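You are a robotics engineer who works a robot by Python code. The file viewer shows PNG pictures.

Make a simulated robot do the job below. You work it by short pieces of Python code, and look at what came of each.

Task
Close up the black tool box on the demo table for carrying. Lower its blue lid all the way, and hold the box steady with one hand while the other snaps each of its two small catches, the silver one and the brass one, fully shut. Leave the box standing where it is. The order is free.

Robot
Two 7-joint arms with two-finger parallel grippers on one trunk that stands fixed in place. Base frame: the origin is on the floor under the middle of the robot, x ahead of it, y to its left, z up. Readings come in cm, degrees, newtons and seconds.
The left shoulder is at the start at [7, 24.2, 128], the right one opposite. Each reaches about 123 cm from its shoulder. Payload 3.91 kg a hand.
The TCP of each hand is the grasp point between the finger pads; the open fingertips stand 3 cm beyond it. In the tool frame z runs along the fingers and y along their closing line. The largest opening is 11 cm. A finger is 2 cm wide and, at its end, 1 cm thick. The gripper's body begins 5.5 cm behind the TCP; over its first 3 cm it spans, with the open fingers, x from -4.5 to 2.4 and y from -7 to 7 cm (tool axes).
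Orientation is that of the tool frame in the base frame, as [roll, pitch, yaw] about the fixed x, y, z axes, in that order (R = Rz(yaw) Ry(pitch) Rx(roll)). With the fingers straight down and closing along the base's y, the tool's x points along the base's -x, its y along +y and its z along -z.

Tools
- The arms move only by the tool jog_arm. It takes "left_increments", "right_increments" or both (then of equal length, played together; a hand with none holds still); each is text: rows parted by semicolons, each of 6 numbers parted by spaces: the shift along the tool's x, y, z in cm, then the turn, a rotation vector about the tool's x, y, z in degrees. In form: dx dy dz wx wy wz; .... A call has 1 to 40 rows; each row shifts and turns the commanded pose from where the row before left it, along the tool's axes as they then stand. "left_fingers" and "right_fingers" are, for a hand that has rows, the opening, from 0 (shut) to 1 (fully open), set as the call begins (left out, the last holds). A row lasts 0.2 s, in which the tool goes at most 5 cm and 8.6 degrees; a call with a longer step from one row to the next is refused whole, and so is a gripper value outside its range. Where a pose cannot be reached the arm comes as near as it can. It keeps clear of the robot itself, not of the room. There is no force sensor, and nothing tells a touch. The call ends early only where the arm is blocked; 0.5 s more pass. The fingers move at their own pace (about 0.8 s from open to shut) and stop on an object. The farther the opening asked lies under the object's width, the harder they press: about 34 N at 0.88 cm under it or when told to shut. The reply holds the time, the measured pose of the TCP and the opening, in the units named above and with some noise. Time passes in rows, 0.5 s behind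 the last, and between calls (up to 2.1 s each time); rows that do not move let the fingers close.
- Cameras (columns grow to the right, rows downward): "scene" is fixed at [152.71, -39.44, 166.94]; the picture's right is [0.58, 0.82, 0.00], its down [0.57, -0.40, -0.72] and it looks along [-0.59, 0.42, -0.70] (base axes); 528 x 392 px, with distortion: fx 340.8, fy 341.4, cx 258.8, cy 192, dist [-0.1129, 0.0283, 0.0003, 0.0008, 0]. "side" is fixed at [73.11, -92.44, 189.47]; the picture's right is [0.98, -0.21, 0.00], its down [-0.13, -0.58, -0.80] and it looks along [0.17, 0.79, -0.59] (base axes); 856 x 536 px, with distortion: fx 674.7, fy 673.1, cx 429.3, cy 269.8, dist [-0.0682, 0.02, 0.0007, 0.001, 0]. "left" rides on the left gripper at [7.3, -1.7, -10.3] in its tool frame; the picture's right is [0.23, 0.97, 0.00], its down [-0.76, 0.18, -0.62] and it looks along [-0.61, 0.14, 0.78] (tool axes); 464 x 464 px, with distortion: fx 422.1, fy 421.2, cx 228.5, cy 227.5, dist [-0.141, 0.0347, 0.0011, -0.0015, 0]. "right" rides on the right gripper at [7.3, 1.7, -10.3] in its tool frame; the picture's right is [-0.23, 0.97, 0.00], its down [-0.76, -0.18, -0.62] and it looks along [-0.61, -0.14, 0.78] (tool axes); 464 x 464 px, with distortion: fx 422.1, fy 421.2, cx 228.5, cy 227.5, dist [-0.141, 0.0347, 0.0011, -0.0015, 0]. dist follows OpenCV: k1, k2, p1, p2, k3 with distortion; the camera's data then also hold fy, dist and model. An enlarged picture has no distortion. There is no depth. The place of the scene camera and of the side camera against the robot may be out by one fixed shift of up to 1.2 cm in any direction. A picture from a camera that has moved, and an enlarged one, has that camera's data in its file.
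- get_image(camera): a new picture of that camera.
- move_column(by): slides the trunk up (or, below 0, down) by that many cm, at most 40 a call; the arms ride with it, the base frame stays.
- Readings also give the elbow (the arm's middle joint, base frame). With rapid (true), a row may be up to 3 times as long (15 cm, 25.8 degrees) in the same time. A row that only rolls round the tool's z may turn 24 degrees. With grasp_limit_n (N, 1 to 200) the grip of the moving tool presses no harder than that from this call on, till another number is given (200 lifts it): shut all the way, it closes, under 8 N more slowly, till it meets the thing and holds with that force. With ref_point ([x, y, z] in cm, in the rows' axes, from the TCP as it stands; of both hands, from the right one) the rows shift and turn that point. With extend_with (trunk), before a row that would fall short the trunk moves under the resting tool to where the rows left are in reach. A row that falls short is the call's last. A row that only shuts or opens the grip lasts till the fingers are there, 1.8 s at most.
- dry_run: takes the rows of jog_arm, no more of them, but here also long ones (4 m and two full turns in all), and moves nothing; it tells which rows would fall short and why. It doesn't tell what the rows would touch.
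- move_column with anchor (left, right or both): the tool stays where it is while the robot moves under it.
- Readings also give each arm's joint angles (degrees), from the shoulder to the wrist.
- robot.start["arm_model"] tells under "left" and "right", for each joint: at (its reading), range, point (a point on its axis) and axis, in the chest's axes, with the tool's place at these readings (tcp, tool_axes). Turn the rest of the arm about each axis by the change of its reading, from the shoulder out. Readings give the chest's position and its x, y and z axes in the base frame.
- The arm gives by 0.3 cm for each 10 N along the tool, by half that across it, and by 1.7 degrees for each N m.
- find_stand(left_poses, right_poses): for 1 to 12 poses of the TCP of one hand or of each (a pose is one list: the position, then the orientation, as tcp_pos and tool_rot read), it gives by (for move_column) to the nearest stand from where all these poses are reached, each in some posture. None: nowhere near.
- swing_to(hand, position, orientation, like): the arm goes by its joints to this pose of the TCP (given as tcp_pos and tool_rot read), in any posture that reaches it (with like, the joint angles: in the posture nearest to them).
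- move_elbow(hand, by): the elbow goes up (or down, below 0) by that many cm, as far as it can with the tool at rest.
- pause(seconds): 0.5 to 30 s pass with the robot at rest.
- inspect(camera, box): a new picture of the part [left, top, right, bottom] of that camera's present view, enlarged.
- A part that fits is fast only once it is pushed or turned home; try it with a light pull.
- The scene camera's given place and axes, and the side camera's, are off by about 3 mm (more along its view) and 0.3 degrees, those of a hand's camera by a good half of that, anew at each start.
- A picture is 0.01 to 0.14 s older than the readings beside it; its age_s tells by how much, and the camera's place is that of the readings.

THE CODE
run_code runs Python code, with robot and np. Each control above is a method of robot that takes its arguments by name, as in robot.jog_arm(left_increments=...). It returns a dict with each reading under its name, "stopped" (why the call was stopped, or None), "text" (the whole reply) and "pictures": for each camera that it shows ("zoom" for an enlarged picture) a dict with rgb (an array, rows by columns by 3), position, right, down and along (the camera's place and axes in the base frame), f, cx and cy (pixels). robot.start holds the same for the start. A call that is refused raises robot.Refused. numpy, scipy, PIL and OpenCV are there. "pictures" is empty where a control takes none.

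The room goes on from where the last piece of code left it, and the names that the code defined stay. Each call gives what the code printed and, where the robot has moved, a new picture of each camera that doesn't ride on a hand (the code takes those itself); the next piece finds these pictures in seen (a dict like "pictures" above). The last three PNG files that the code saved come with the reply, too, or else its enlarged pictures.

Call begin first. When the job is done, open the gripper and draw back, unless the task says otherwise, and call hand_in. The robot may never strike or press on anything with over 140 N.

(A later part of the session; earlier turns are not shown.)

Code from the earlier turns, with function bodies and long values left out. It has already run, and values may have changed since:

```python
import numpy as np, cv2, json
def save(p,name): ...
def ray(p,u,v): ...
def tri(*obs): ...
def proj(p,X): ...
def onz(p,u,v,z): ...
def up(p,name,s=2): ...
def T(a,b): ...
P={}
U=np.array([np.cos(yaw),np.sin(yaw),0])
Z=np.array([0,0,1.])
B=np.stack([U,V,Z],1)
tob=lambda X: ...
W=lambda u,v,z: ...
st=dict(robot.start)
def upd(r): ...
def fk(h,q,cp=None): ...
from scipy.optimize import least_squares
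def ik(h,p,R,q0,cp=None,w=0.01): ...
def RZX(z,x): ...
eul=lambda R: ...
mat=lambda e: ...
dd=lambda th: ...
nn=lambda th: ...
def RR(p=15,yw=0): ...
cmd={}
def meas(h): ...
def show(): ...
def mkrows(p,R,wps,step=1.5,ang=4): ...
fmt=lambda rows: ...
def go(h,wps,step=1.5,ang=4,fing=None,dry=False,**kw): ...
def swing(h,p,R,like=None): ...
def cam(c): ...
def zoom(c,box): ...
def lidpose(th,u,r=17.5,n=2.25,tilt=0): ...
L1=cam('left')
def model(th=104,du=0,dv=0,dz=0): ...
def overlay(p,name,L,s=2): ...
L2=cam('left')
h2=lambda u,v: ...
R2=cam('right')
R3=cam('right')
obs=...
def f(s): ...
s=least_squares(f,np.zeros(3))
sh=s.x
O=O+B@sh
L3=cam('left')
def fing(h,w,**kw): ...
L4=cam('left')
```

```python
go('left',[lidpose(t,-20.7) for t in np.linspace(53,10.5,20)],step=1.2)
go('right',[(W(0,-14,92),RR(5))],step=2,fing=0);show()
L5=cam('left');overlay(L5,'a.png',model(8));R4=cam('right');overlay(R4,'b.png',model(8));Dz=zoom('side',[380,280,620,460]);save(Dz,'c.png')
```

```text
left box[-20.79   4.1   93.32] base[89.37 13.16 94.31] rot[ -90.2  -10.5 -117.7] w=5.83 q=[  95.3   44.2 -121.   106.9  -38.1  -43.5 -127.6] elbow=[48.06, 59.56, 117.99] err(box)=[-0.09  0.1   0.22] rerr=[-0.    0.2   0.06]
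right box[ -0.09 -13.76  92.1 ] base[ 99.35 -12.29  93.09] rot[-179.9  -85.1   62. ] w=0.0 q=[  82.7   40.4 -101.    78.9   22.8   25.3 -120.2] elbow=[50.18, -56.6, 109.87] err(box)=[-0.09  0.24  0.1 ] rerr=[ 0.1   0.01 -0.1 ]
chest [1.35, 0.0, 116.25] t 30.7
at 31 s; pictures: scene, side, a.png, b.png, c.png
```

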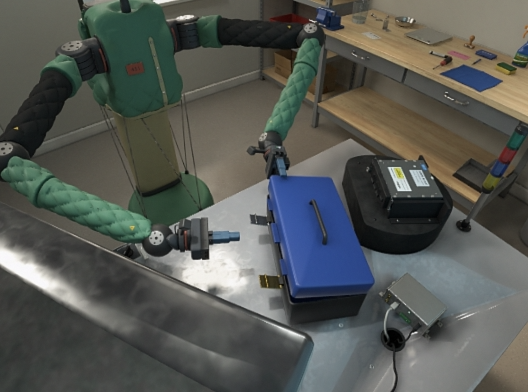

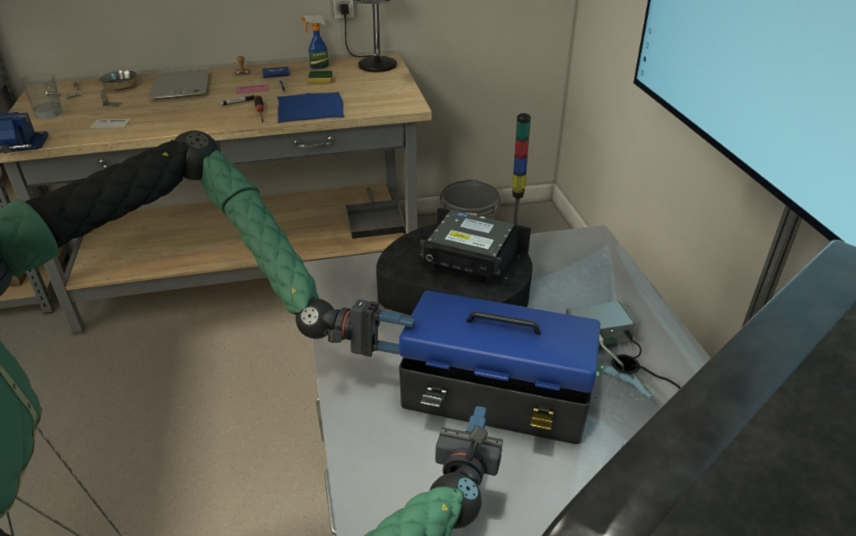

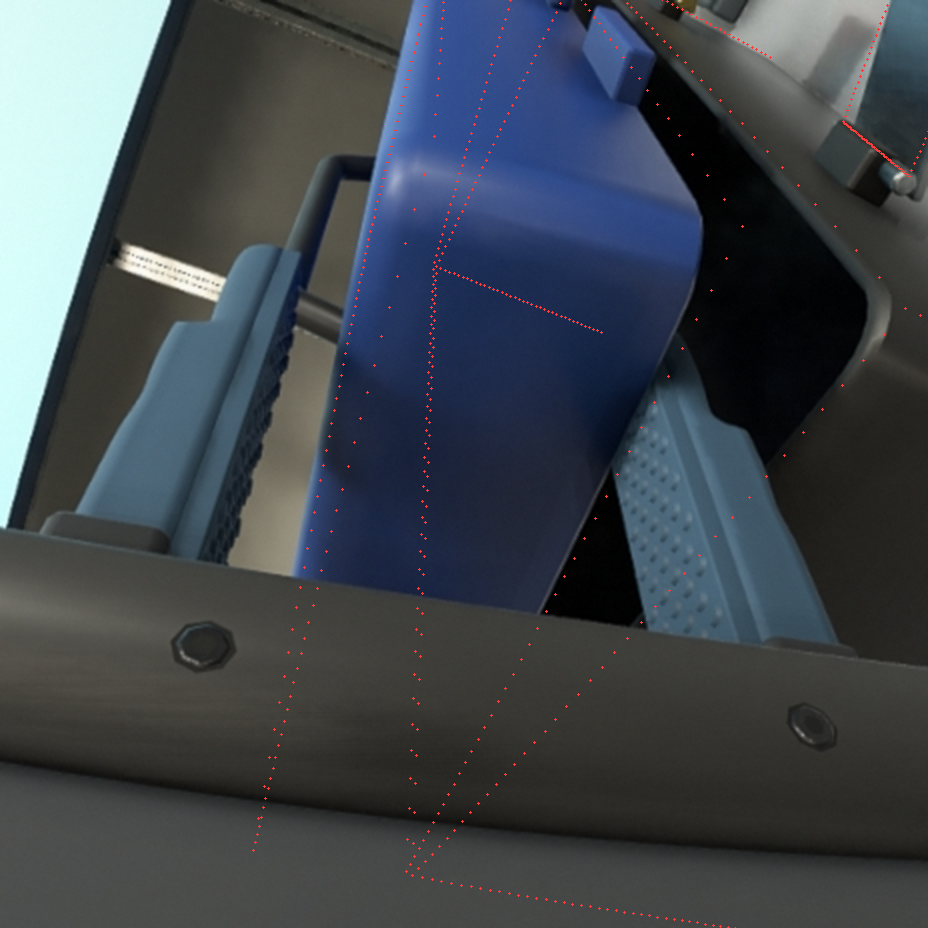

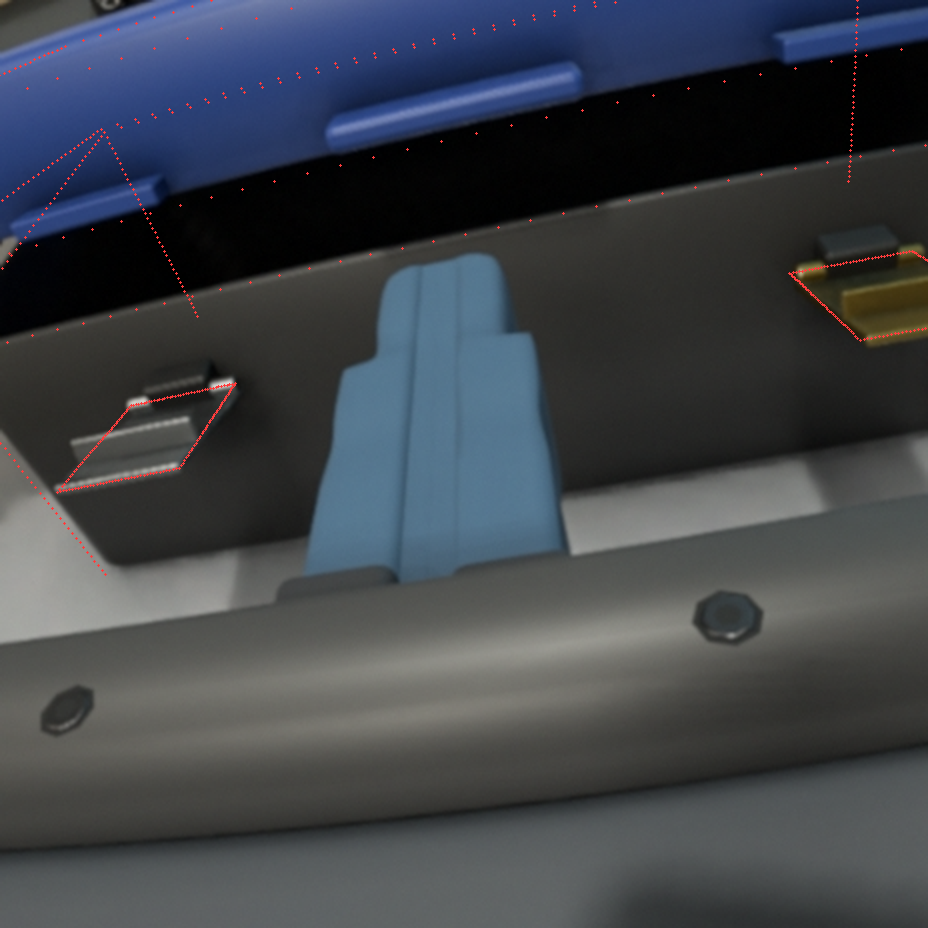

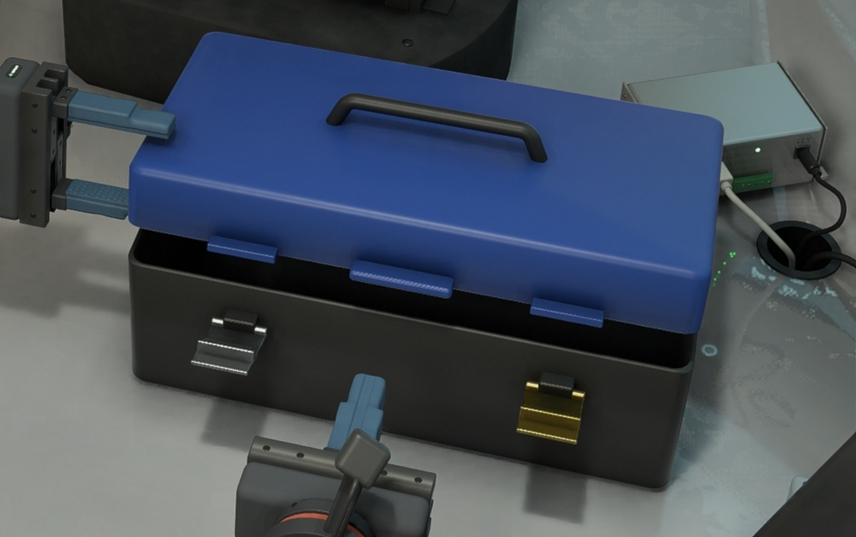

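```python
SH=B@sh
def fx(p):
    q=dict(p);q['position']=np.array(p['position'])+SH;return q
Sz=zoom('scene',[240,160,400,330]);up(Sz,'a.png')
go('right',[(W(0,-6.5,89.8),RR(3))],step=1.5);show()
R5=cam('right');overlay(R5,'b.png',model(8.5))
save(zoom('side',[440,345,540,415]),'c.png')
```

```text
left box[-20.81   4.14  93.34] base[89.37 13.2  94.33] rot[ -90.2  -10.5 -117.7] w=5.83 q=[  95.2   44.1 -121.   106.8  -38.3  -43.6 -127.6] elbow=[48.0, 59.25, 118.57] err(box)=[-0.11  0.13  0.24] rerr=[-0.    0.2   0.06]
right box[ 0.08 -6.31 89.66] base[102.98  -5.78  90.65] rot[178.7 -86.8  63.3] w=0.0 q=[  78.5   32.5  -97.    70.6   22.5   25.6 -121.8] elbow=[53.34, -50.07, 106.61] err(box)=[ 0.08  0.19 -0.14] rerr=[-0.2  -0.07 -0.2 ]
chest [1.36, 0.05, 116.41] t 32.4
at 32 s; pictures: scene, side, a.png, b.png, c.png
```

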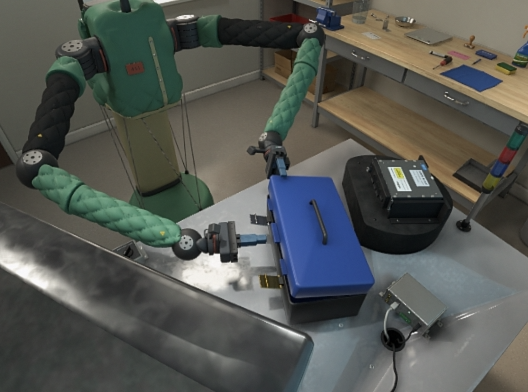

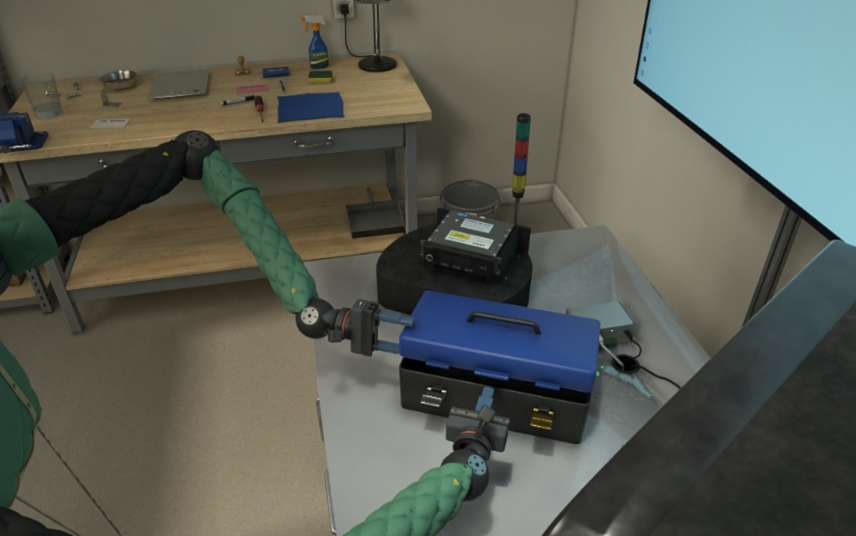

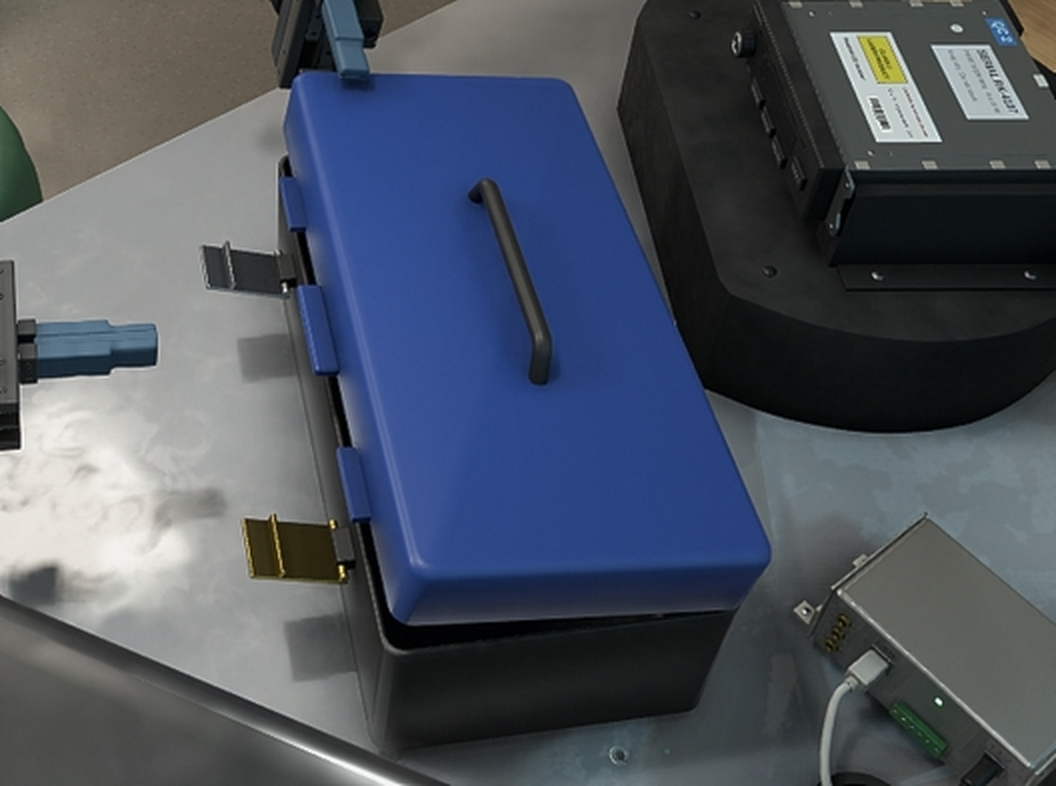

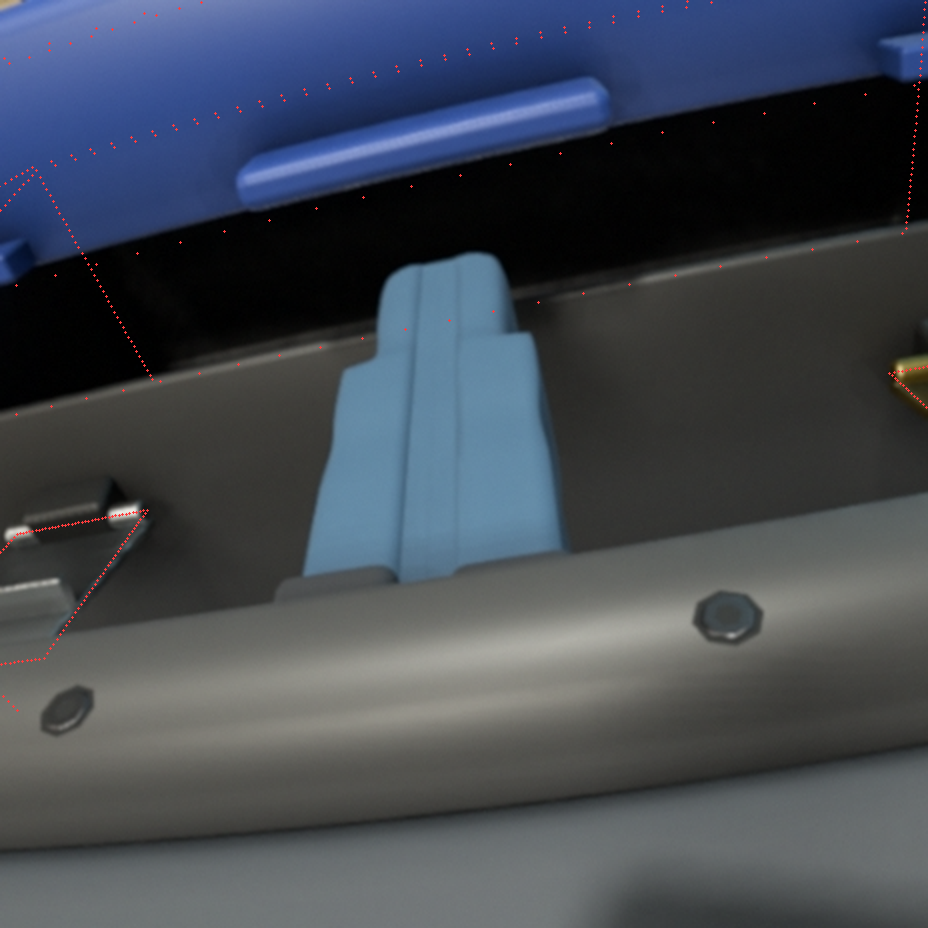

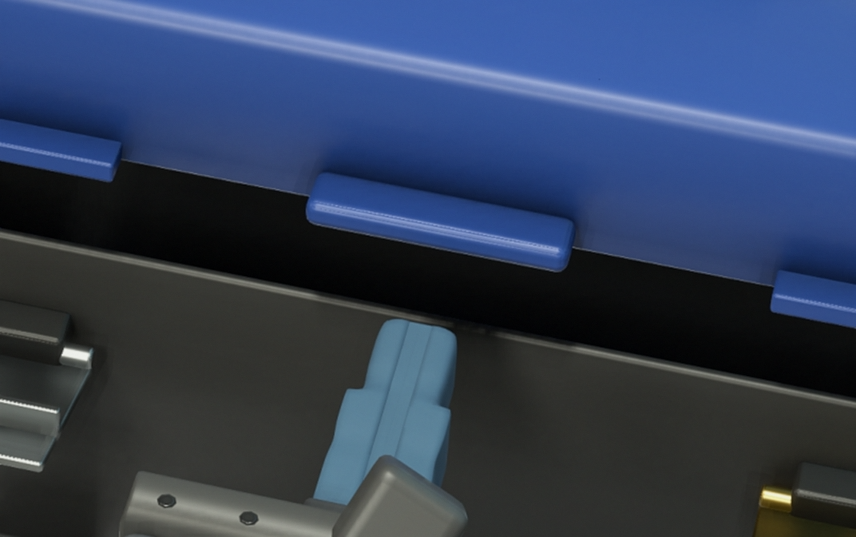

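```python
def TT(a,b,D=Dz,S=Sz):
    X,e=tri((fx(D),*a),(fx(S),*h2(*b)));return tob(X),e
for k,a,b in [('tabL top front',(351,268),(298,289)),('tabR top front',(450,288),(316,370)),('tabR top back',(454,277),(338,370)),('keeperR front',(603,321),(350,517)),('keeperR back',(605,311),(370,518)),
 ('hL top',(350,100),(486,187)),('hR top',(529,132),(542,343)),('hL foot',(333,120),(476,195)),('hR foot',(539,158),(540,378)),('fingertip top mid',(369,375),(156,337)),
 ('silvTipL',(191,361),(201,246)),('silvTipR',(247,374),(206,288)),('brassTipL',(516,430),(243,519)),('brassTipR',(577,443),(249,577)),('brassHookL',(521,407),(274,515)),('brassHookR',(581,419),(281,570)),('brassPinL',(525,385),(333,522)),('brassPinR',(585,394),(342,579))]:
    print(k,*TT(a,b))
X,e=tri((R4,*h2(329,133)),(R5,*h2(240,183)));print(tob(X),e)
X,e=tri((R4,*h2(578,72)),(R5,*h2(605,92)));print(tob(X),e)
```

```text
tabL top front [-3.26 -1.32 92.37] [0.07, 0.07]
tabR top front [ 3.5  -1.34 92.48] [0.07, 0.07]
tabR top back [ 3.54  0.01 92.25] [0.09, 0.09]
keeperR front [13.74 -1.14 92.08] [0.16, 0.16]
keeperR back [13.78  0.02 91.85] [0.13, 0.13]
hL top [-6.35 11.22 96.66] [0.12, 0.12]
hR top [ 6.55 11.31 96.63] [0.19, 0.19]
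hL foot [-7.52 11.05 94.69] [0.16, 0.16]
hR foot [ 7.47 11.23 94.47] [0.21, 0.21]
fingertip top mid [ -0.08 -10.76  92.84] [0.03, 0.03]
silvTipL [-13.23  -6.65  86.07] [0.11, 0.11]
silvTipR [-9.22 -6.76 86.12] [0.14, 0.14]
brassTipL [ 9.29 -6.63 86.01] [0.16, 0.16]
brassTipR [13.35 -6.82 86.2 ] [0.17, 0.17]
brassHookL [ 9.34 -4.73 86.17] [0.14, 0.14]
brassHookR [13.33 -4.93 86.49] [0.2, 0.2]
brassPinL [ 9.21 -1.   84.34] [0.18, 0.18]
brassPinR [13.36 -1.19 84.8 ] [0.13, 0.13]
[-3.03 -2.44 92.56] [0.04, 0.04]
[ 3.71  0.83 91.5 ] [0.06, 0.06]
at 32 s; pictures: none, as the robot has not moved
```

```python
go('right',[(W(0,-3.5,89.8),RR(3))],step=0.6)
go('right',[(W(0,-3.45,91.2),RR(3))],step=0.3);show()
up(cam('right'),'a.png');up(cam('left'),'b.png');up(zoom('scene',[250,210,310,270]),'c.png')
```

```text
left box[-20.74   4.24  93.23] base[89.48 13.26 94.22] rot[ -90.2  -10.5 -117.7] w=5.79 q=[  95.1   44.2 -121.   106.8  -38.4  -43.6 -127.5] elbow=[47.96, 59.61, 118.39] err(box)=[-0.04  0.24  0.13] rerr=[-0.    0.2   0.06]
right box[ 0.03 -3.4  91.08] base[104.29  -3.19  92.07] rot[178.1 -86.7  63.8] w=0.0 q=[  79.9   29.8  -97.9   68.6   23.5   24.9 -121.3] elbow=[55.05, -47.93, 107.51] err(box)=[ 0.03  0.05 -0.12] rerr=[-0.3  -0.11 -0.3 ]
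chest [1.33, 0.16, 116.51] t 35.2
at 35 s; pictures: scene, side, a.png, b.png, c.png
```

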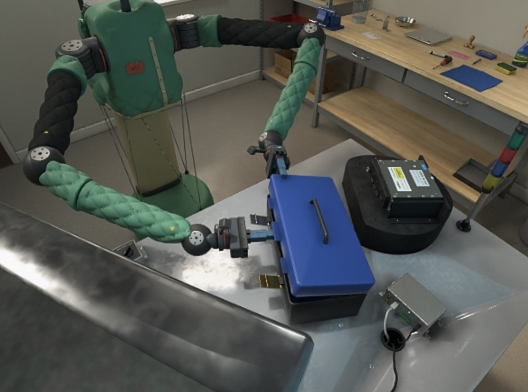

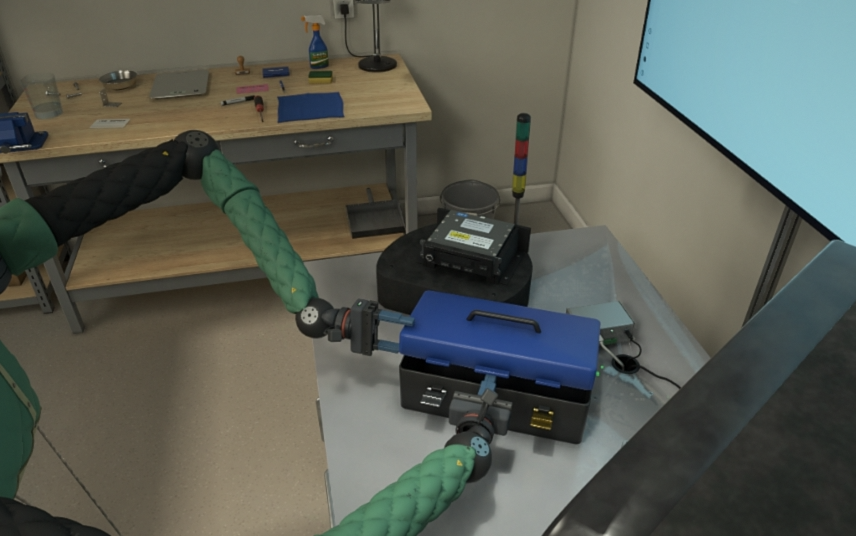

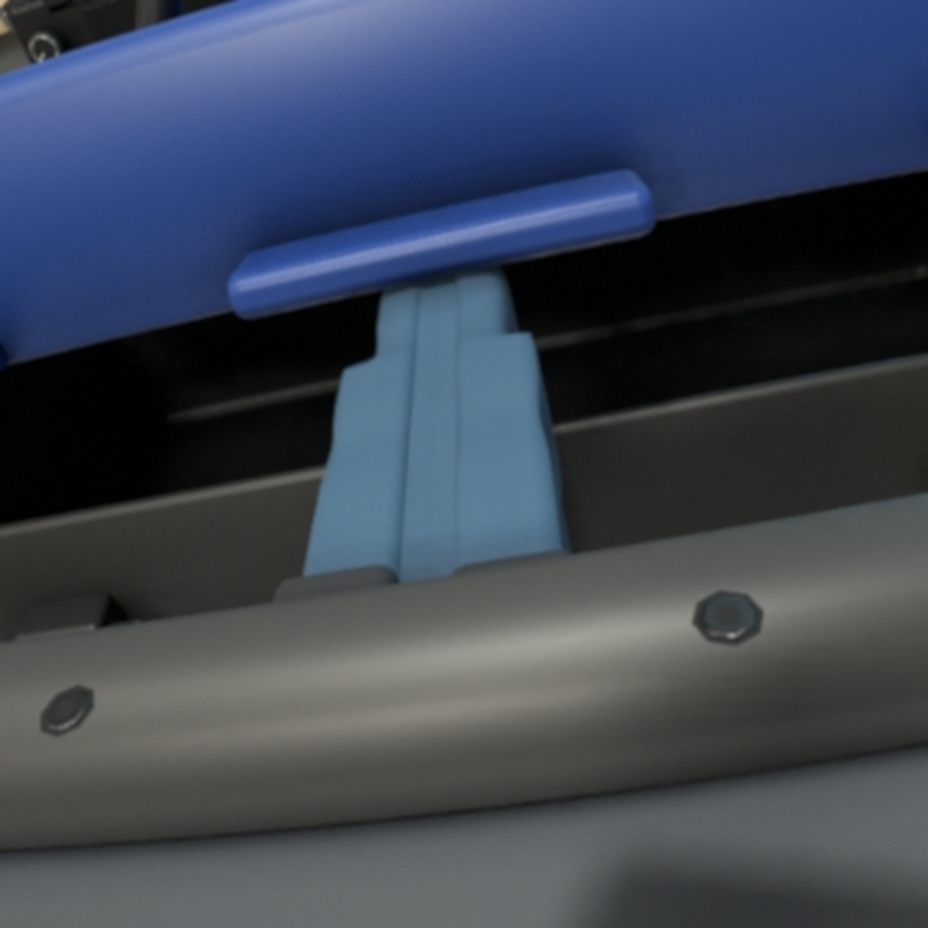

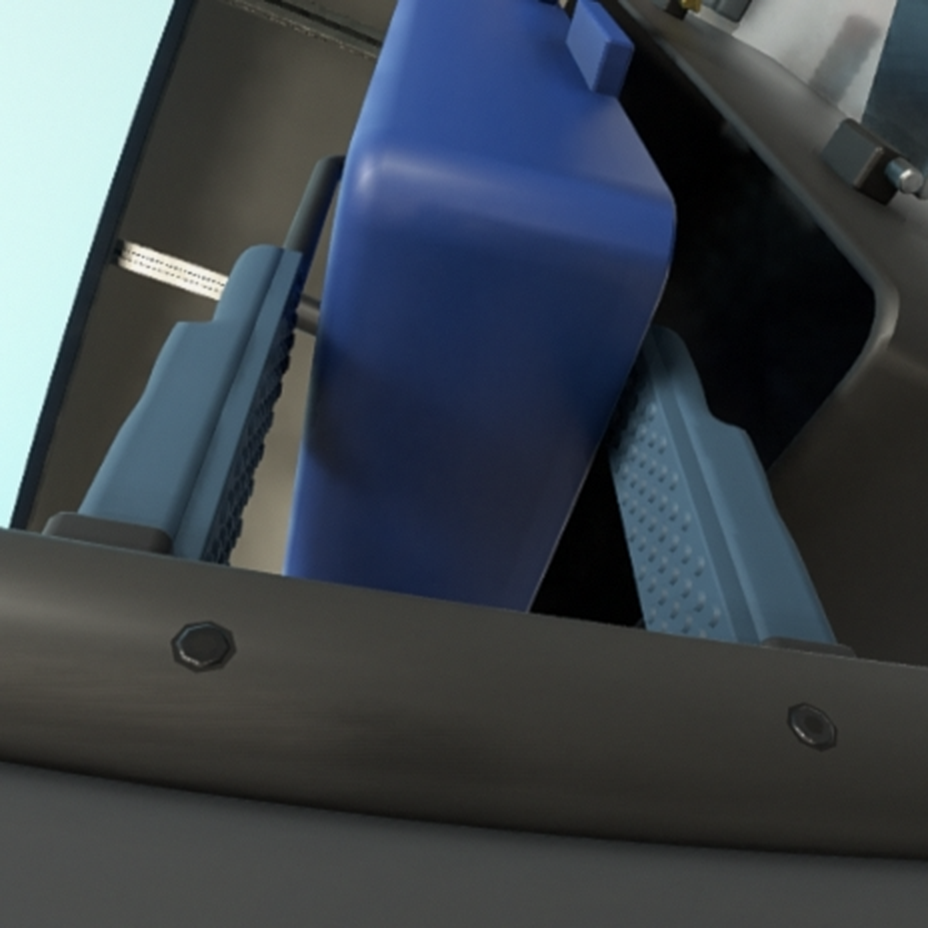

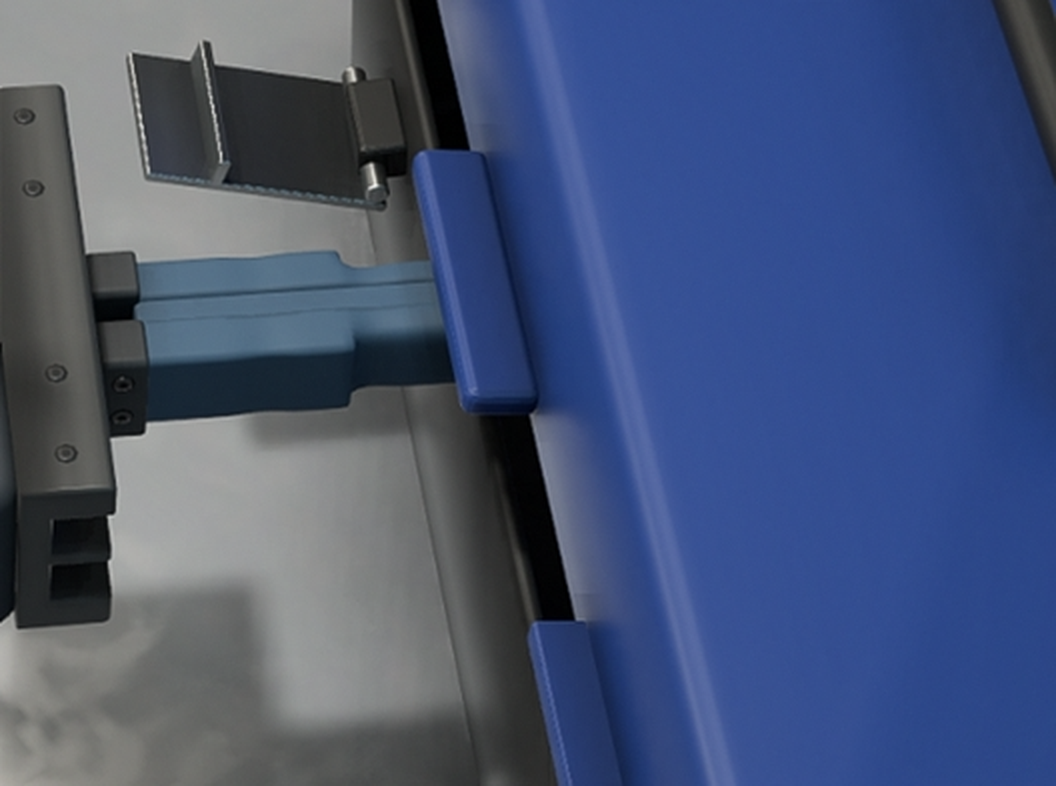

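```python
go('left',[lidpose(10.5,-25)],step=0.7);go('left',[lidpose(10.5,-32)],step=2)
go('right',[(W(0,-3.6,88.5),RR(3)),(W(0,-3.7,86.2),RR(3))],step=0.25);show()
R6=cam('right');overlay(R6,'a.png',model(0));L6=cam('left');overlay(L6,'b.png',model(0));Dz2=zoom('side',[380,280,620,460]);save(Dz2,'c.png')
```

```text
left box[-31.95   4.02  93.22] base[79.46 18.29 94.21] rot[ -90.2  -10.5 -117.7] w=5.79 q=[  95.1   54.7 -122.6  119.6  -41.   -46.1 -131.8] elbow=[41.21, 66.9, 117.71] err(box)=[0.05 0.01 0.12] rerr=[-0.    0.2   0.06]
right box[-0.09 -3.66 85.99] base[104.06  -3.36  86.98] rot[178.  -86.7  63.9] w=0.0 q=[  75.5   28.7  -95.8   65.6   22.    27.  -123.3] elbow=[54.56, -47.0, 104.04] err(box)=[-0.09  0.04 -0.21] rerr=[-0.3  -0.11 -0.3 ]
chest [1.23, 0.21, 116.47] t 43.4
at 43 s; pictures: scene, side, a.png, b.png, c.png
```

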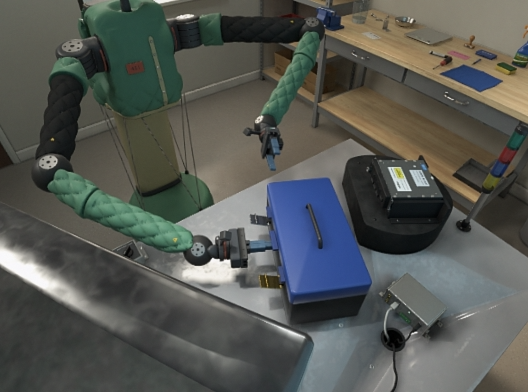

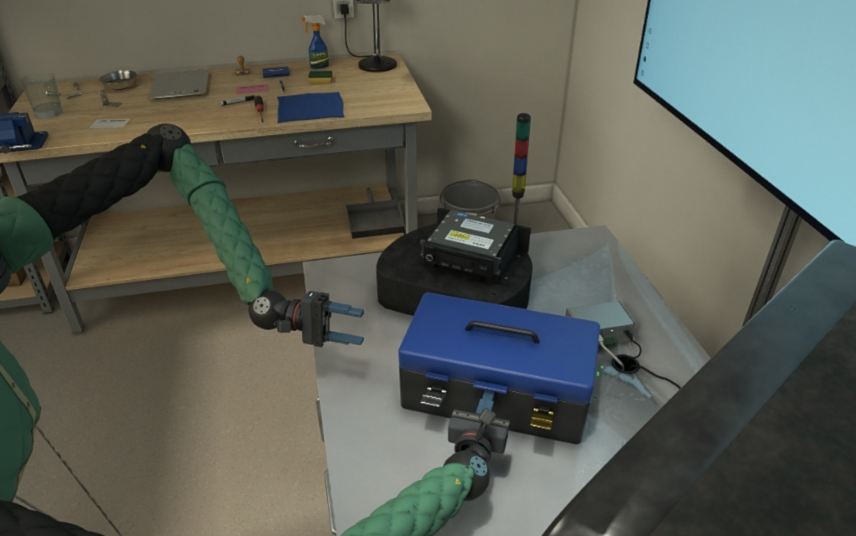

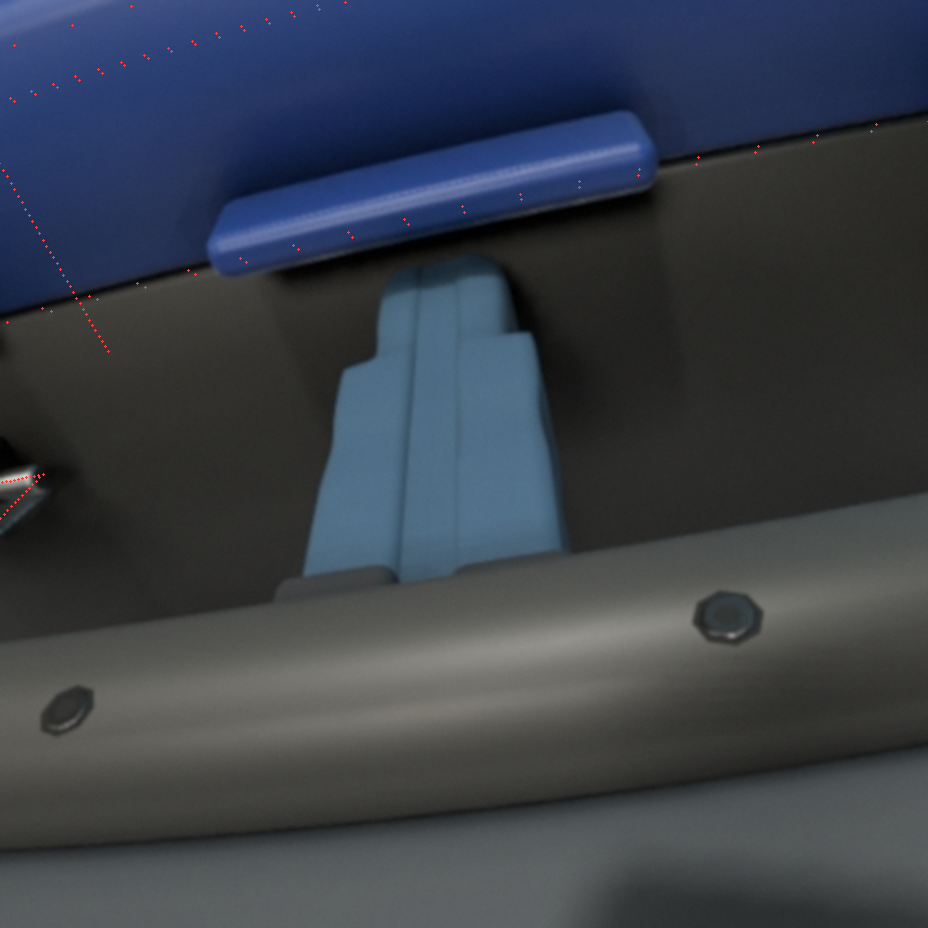

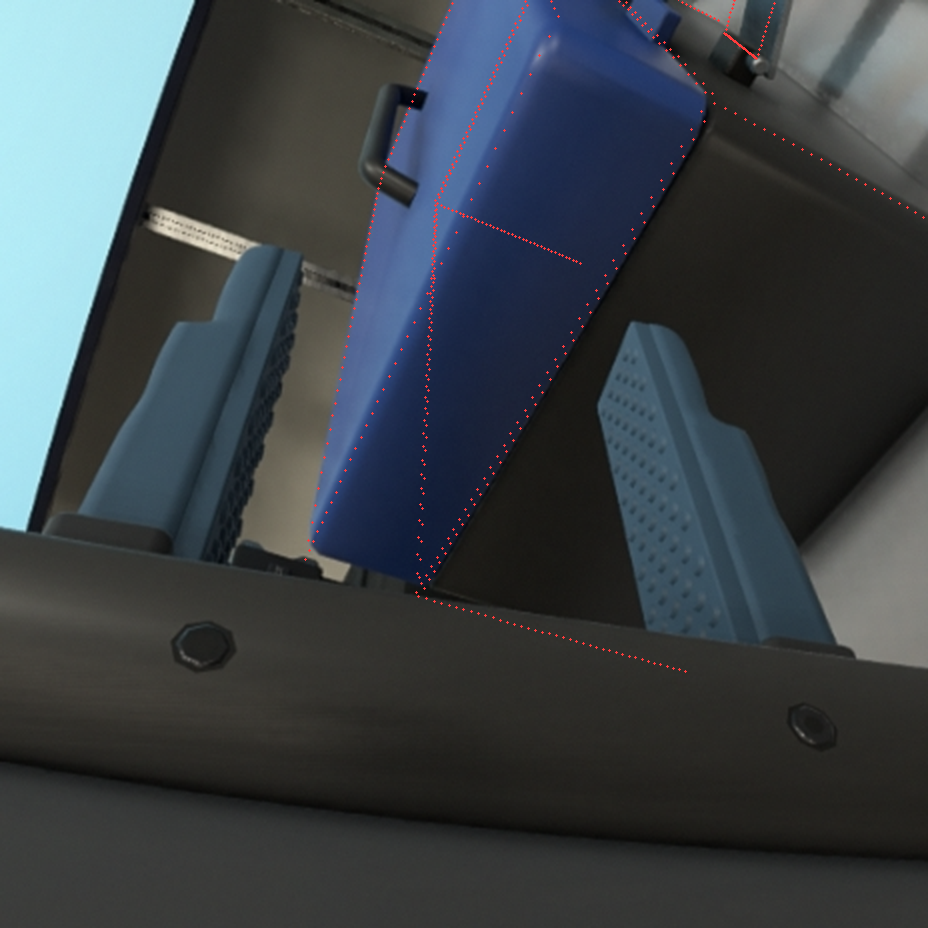

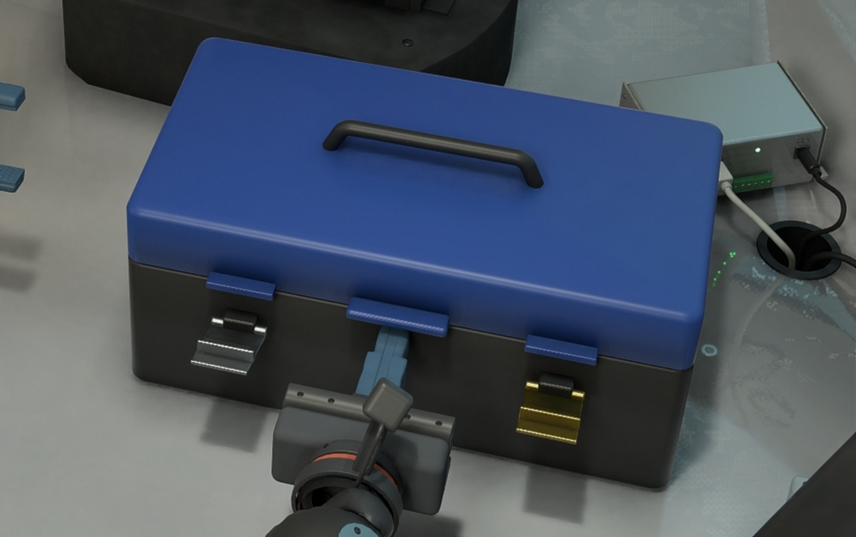

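```python
go('right',[(W(0,-14,86.5),RR(10))],step=1.5)
def RL(p): return RZX(U*np.cos(np.radians(p))-Z*np.sin(np.radians(p)),Z+U)
wps=[(W(-32,6,104),cmd['left'][1]),(W(-24,10.2,107),RL(30)),(W(-4,10.2,103),RL(60))]
r=go('left',wps,step=3,ang=6,dry=True)
if 'every row' in r['text']:
    go('left',wps,step=2,ang=5,fing=5/11);show()
    L7=cam('left');overlay(L7,'a.png',model(0)+[(W(-6.4,10.2,94.7),W(6.4,10.2,94.7))])
    Dz3=zoom('side',[380,280,620,460]);save(Dz3,'b.png');Sz3=zoom('scene',[240,160,400,330]);up(Sz3,'c.png')
```

```text
every row is in reach
left box[ -3.88  10.18 103.24] base[107.16  10.65 104.23] rot[-179.8  -30.1  -28.1] w=4.99 q=[ 107.6   23.3 -116.5   67.   105.6  -49.3 -167. ] elbow=[56.17, 42.57, 129.6] err(box)=[ 0.12 -0.02  0.24] rerr=[ 0.17 -0.1  -0.2 ]
right box[  0.04 -14.18  86.41] base[ 99.27 -12.73  87.4 ] rot[-179.7  -79.9   61.9] w=0.0 q=[  81.4   39.5 -102.6   77.1   16.4   24.3 -115.6] elbow=[50.22, -55.8, 108.5] err(box)=[ 0.04 -0.18 -0.09] rerr=[-0.1   0.05 -0.  ]
chest [1.32, -0.15, 115.77] t 52.6
at 53 s; pictures: scene, side, a.png, b.png, c.png
```

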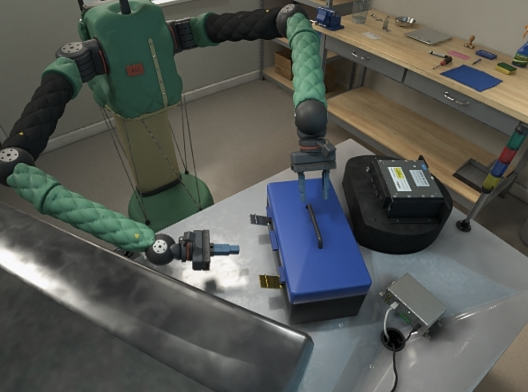

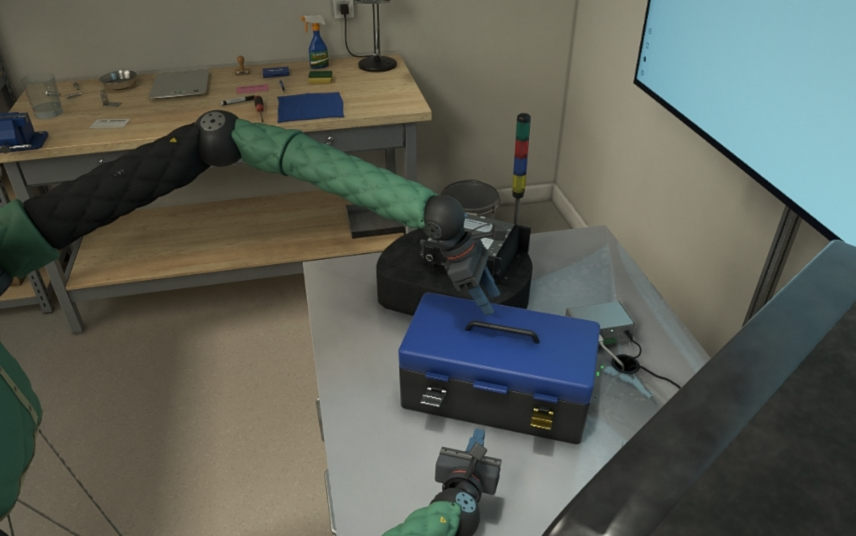

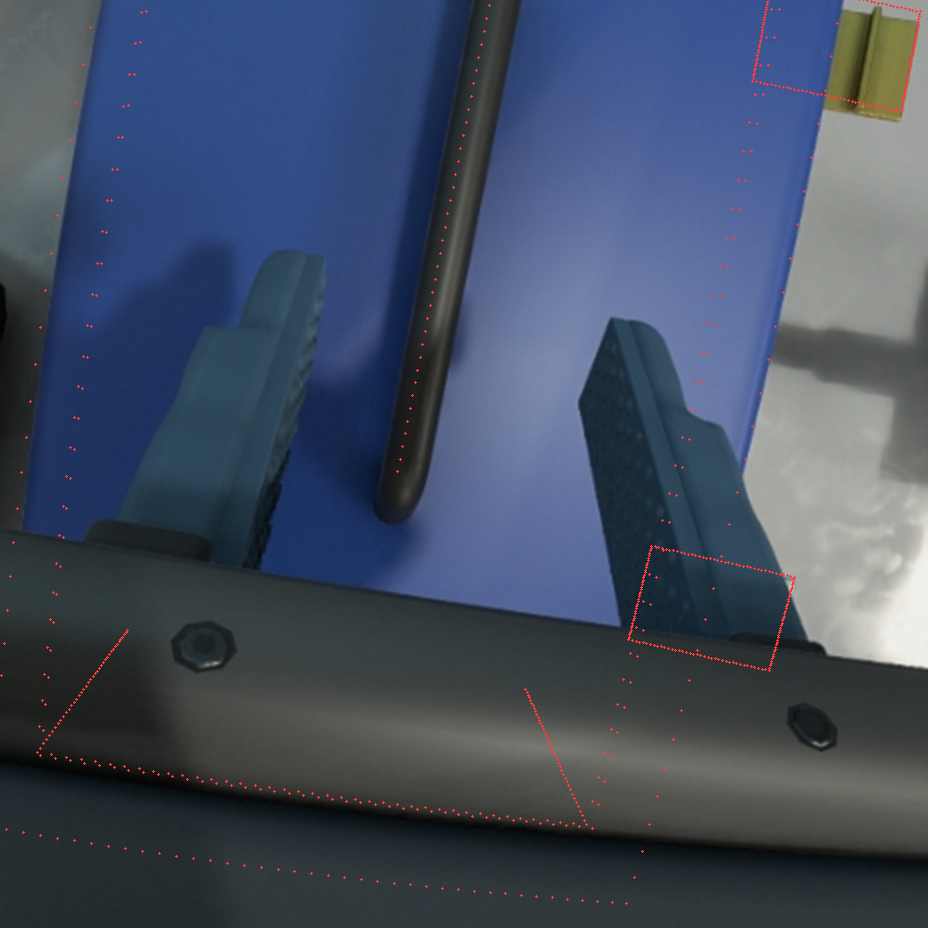

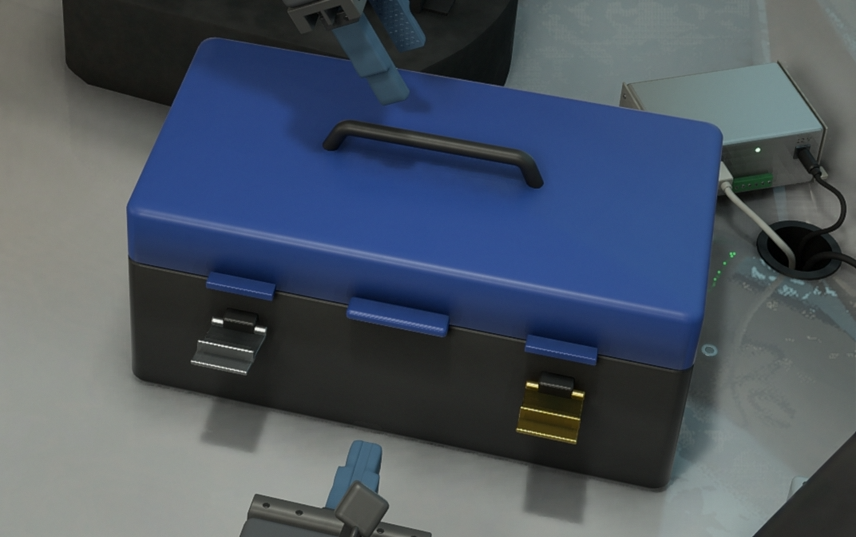

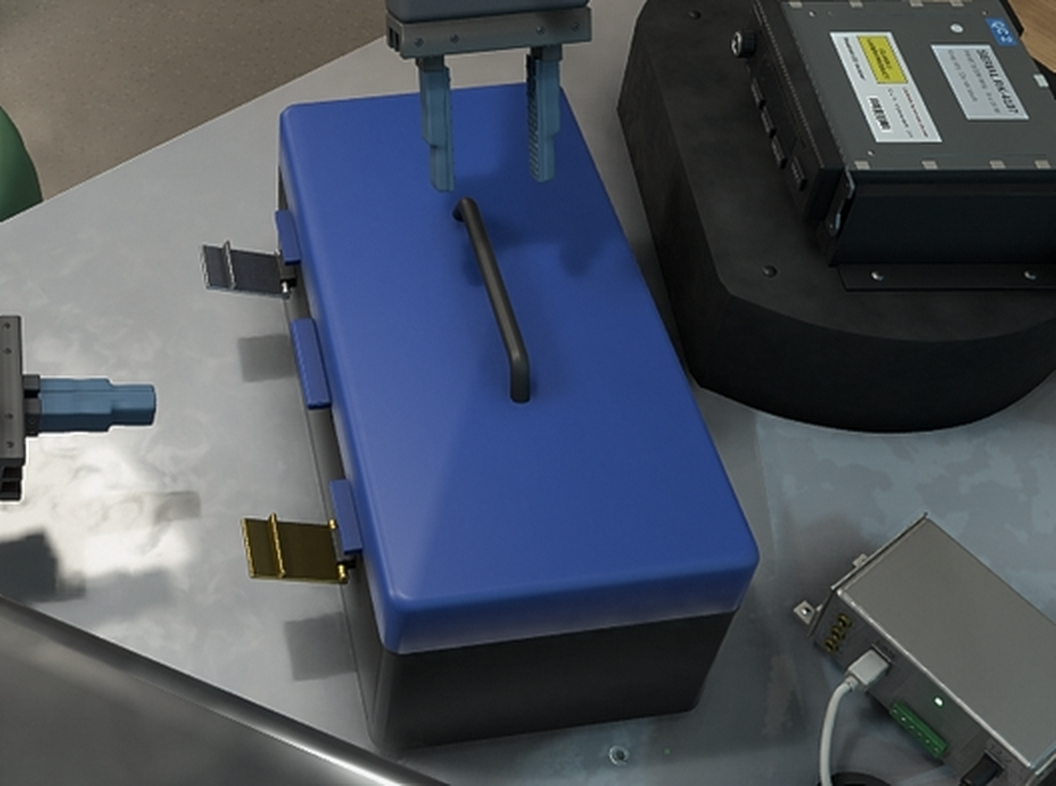

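```python
for a,b in [((690,318),(399,603)),((331,147),(461,216)),((535,185),(520,399)),((346,127),(466,204)),((524,157),(519,357)),((596,352),(344,548))]: print(*TT(a,b,Dz3,Sz3))
r=go('left',[(W(0,10.05,94.3),RL(60))],step=1,dry=True)
go('left',[(W(-0.3,10.05,96),RL(60))],step=1);show()
def err(h): return (meas(h)[0]-cmd[h][0])@B
for z in (95.5,95.2,94.9,94.6):
    go('left',[(W(0,10.05,z),RL(60))],step=0.3);print(z,err('left'),st['left_tool_rot'])
show();save(zoom('side',[440,280,560,370]),'a.png');up(cam('left'),'b.png')
```

```text
[19.32  0.52 92.19] [0.11, 0.11]
[-7.42 10.19 92.86] [0.19, 0.19]
[ 7.51 10.25 92.7 ] [0.18, 0.18]
[-6.35 10.04 95.15] [0.18, 0.18]
[ 6.47 10.1  95.34] [0.24, 0.24]
[13.71 -1.28 89.05] [0.02, 0.02]
every row is in reach
left box[-0.15 10.15 96.16] base[110.45   8.88  97.15] rot[-179.8  -29.9  -27.9] w=4.99 q=[ 101.2   18.9 -115.9   58.7  105.7  -47.  -170.4] elbow=[58.54, 38.48, 124.64] err(box)=[0.15 0.1  0.16] rerr=[ 0.17  0.1  -0.  ]
right box[  0.12 -14.21  86.41] base[ 99.33 -12.79  87.4 ] rot[-179.4  -79.9   61.5] w=0.0 q=[  81.2   39.4 -102.6   77.    16.4   24.3 -115.7] elbow=[50.22, -55.8, 108.5] err(box)=[ 0.12 -0.21 -0.09] rerr=[-0.1   0.11 -0.11]
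chest [1.44, -0.16, 115.93] t 55.3
95.5 [-0.01  0.12  0.27] [180.0, -30.1, -27.9]
95.2 [-0.01  0.12  0.57] [179.9, -30.1, -27.9]
94.9 [-0.02  0.12  0.86] [180.0, -30.3, -27.9]
94.6 [-0.03  0.12  1.16] [-180.0, -30.6, -27.9]
left box[-0.03 10.17 95.76] base[110.56   8.85  96.75] rot[-180.   -30.6  -27.9] w=5.0 q=[ 100.    18.9 -114.2   57.9  104.4  -47.2 -170.7] elbow=[58.77, 38.67, 123.51] err(box)=[-0.03  0.12  1.16] rerr=[-0.  -0.6 -0.1]
right box[  0.06 -14.34  86.57] base[ 99.21 -12.88  87.56] rot[-179.8  -79.9   61.9] w=0.0 q=[  81.3   39.3 -102.7   76.7   16.4   24.5 -115.4] elbow=[50.58, -55.63, 108.12] err(box)=[ 0.06 -0.34  0.07] rerr=[-0.1   0.04 -0.1 ]
chest [1.05, -0.29, 115.71] t 57.5
at 57 s; pictures: scene, side, a.png, b.png
```

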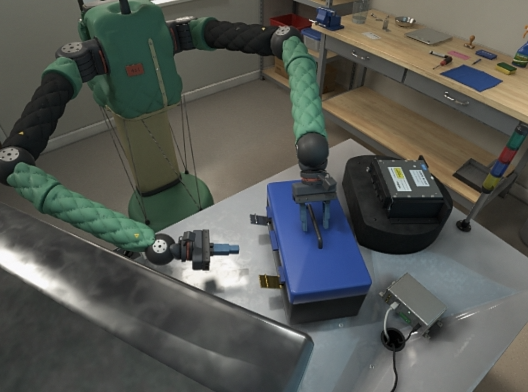

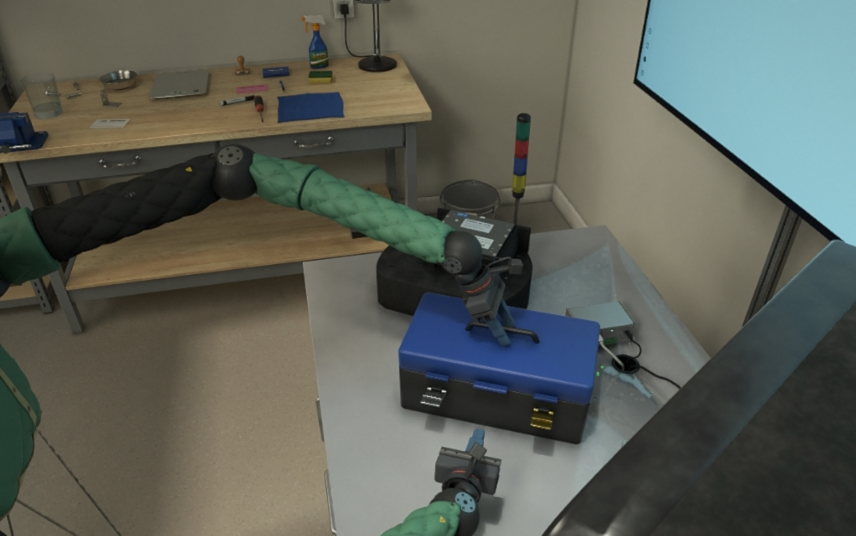

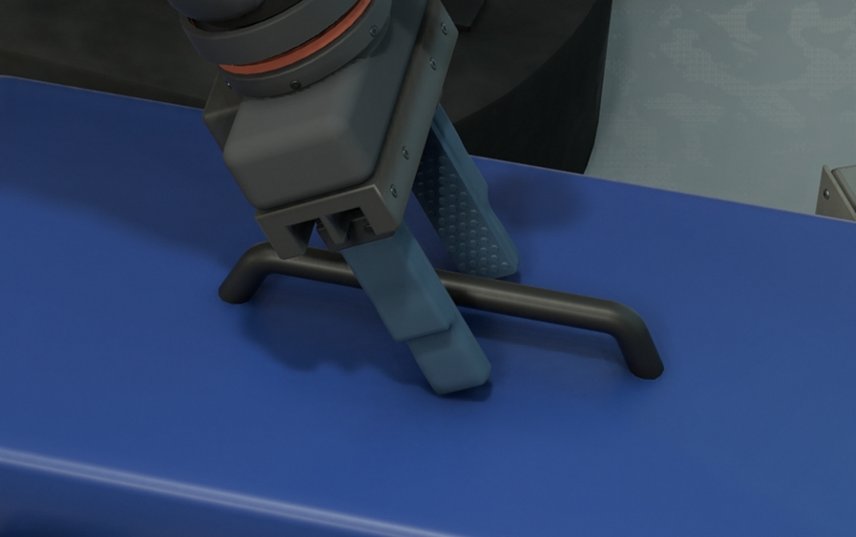

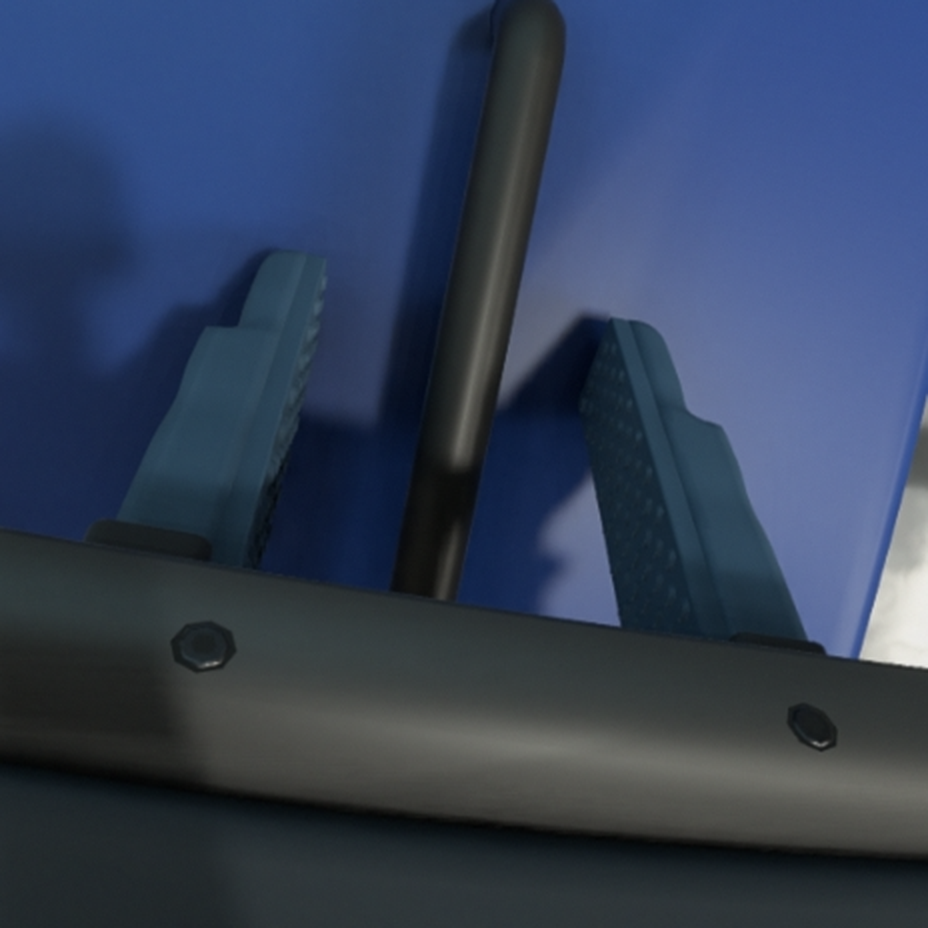

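```python
go('left',[(W(0,10.05,95.9),RL(60))],step=0.5);print(err('left'))
fing('left',0,grasp_limit_n=30);print(err('left'),st['left_gripper_width'])
go('left',[(W(0,10.05,95.05),RL(60))],step=0.3);print(err('left'),st['left_gripper_width'])
PIT=10
def tip(u,v,z,p=PIT):
    R=RR(p);return W(u,v,z)-3*R[:,2]-1*R[:,0],R
def arc(u,phi,r=4.6,m=0.5):
    a=np.radians(phi);return tip(u,-1.05-r*np.cos(a)-m*np.sin(a),84.5+r*np.sin(a)-m*np.cos(a))
go('right',[tip(-11.25,-11,84.3)],step=1.5);up(cam('right'),'a.png')
go('right',[tip(-11.25,-5.3,84.3)],step=1);show()
up(cam('right'),'b.png');save(zoom('side',[380,280,620,460]),'c.png')
```

```text
[0.02 0.07 0.11]
[0.06 0.09 0.1 ] 1.18
[0.06 0.09 0.95] 1.18
left box[ 0.06 10.15 95.98] base[110.63   8.79  96.97] rot[179.8 -30.5 -27.8] w=1.18 q=[  99.7   19.1 -113.4   58.   103.7  -47.5 -170.5] elbow=[58.77, 38.77, 123.85] err(box)=[0.06 0.1  0.93] rerr=[-0.17 -0.5  -0.1 ]
right box[-11.12  -8.48  83.81] base[92.06 -2.48 84.8 ] rot[-179.6  -79.8   61.5] w=0.0 q=[  73.7   37.7  -95.4   87.4   16.7   11.3 -122. ] elbow=[50.03, -54.51, 103.28] err(box)=[ 0.13 -0.05 -0.02] rerr=[-0.2   0.07 -0.31]
chest [1.18, -0.17, 116.05] t 65.0
at 65 s; pictures: scene, side, a.png, b.png, c.png
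```

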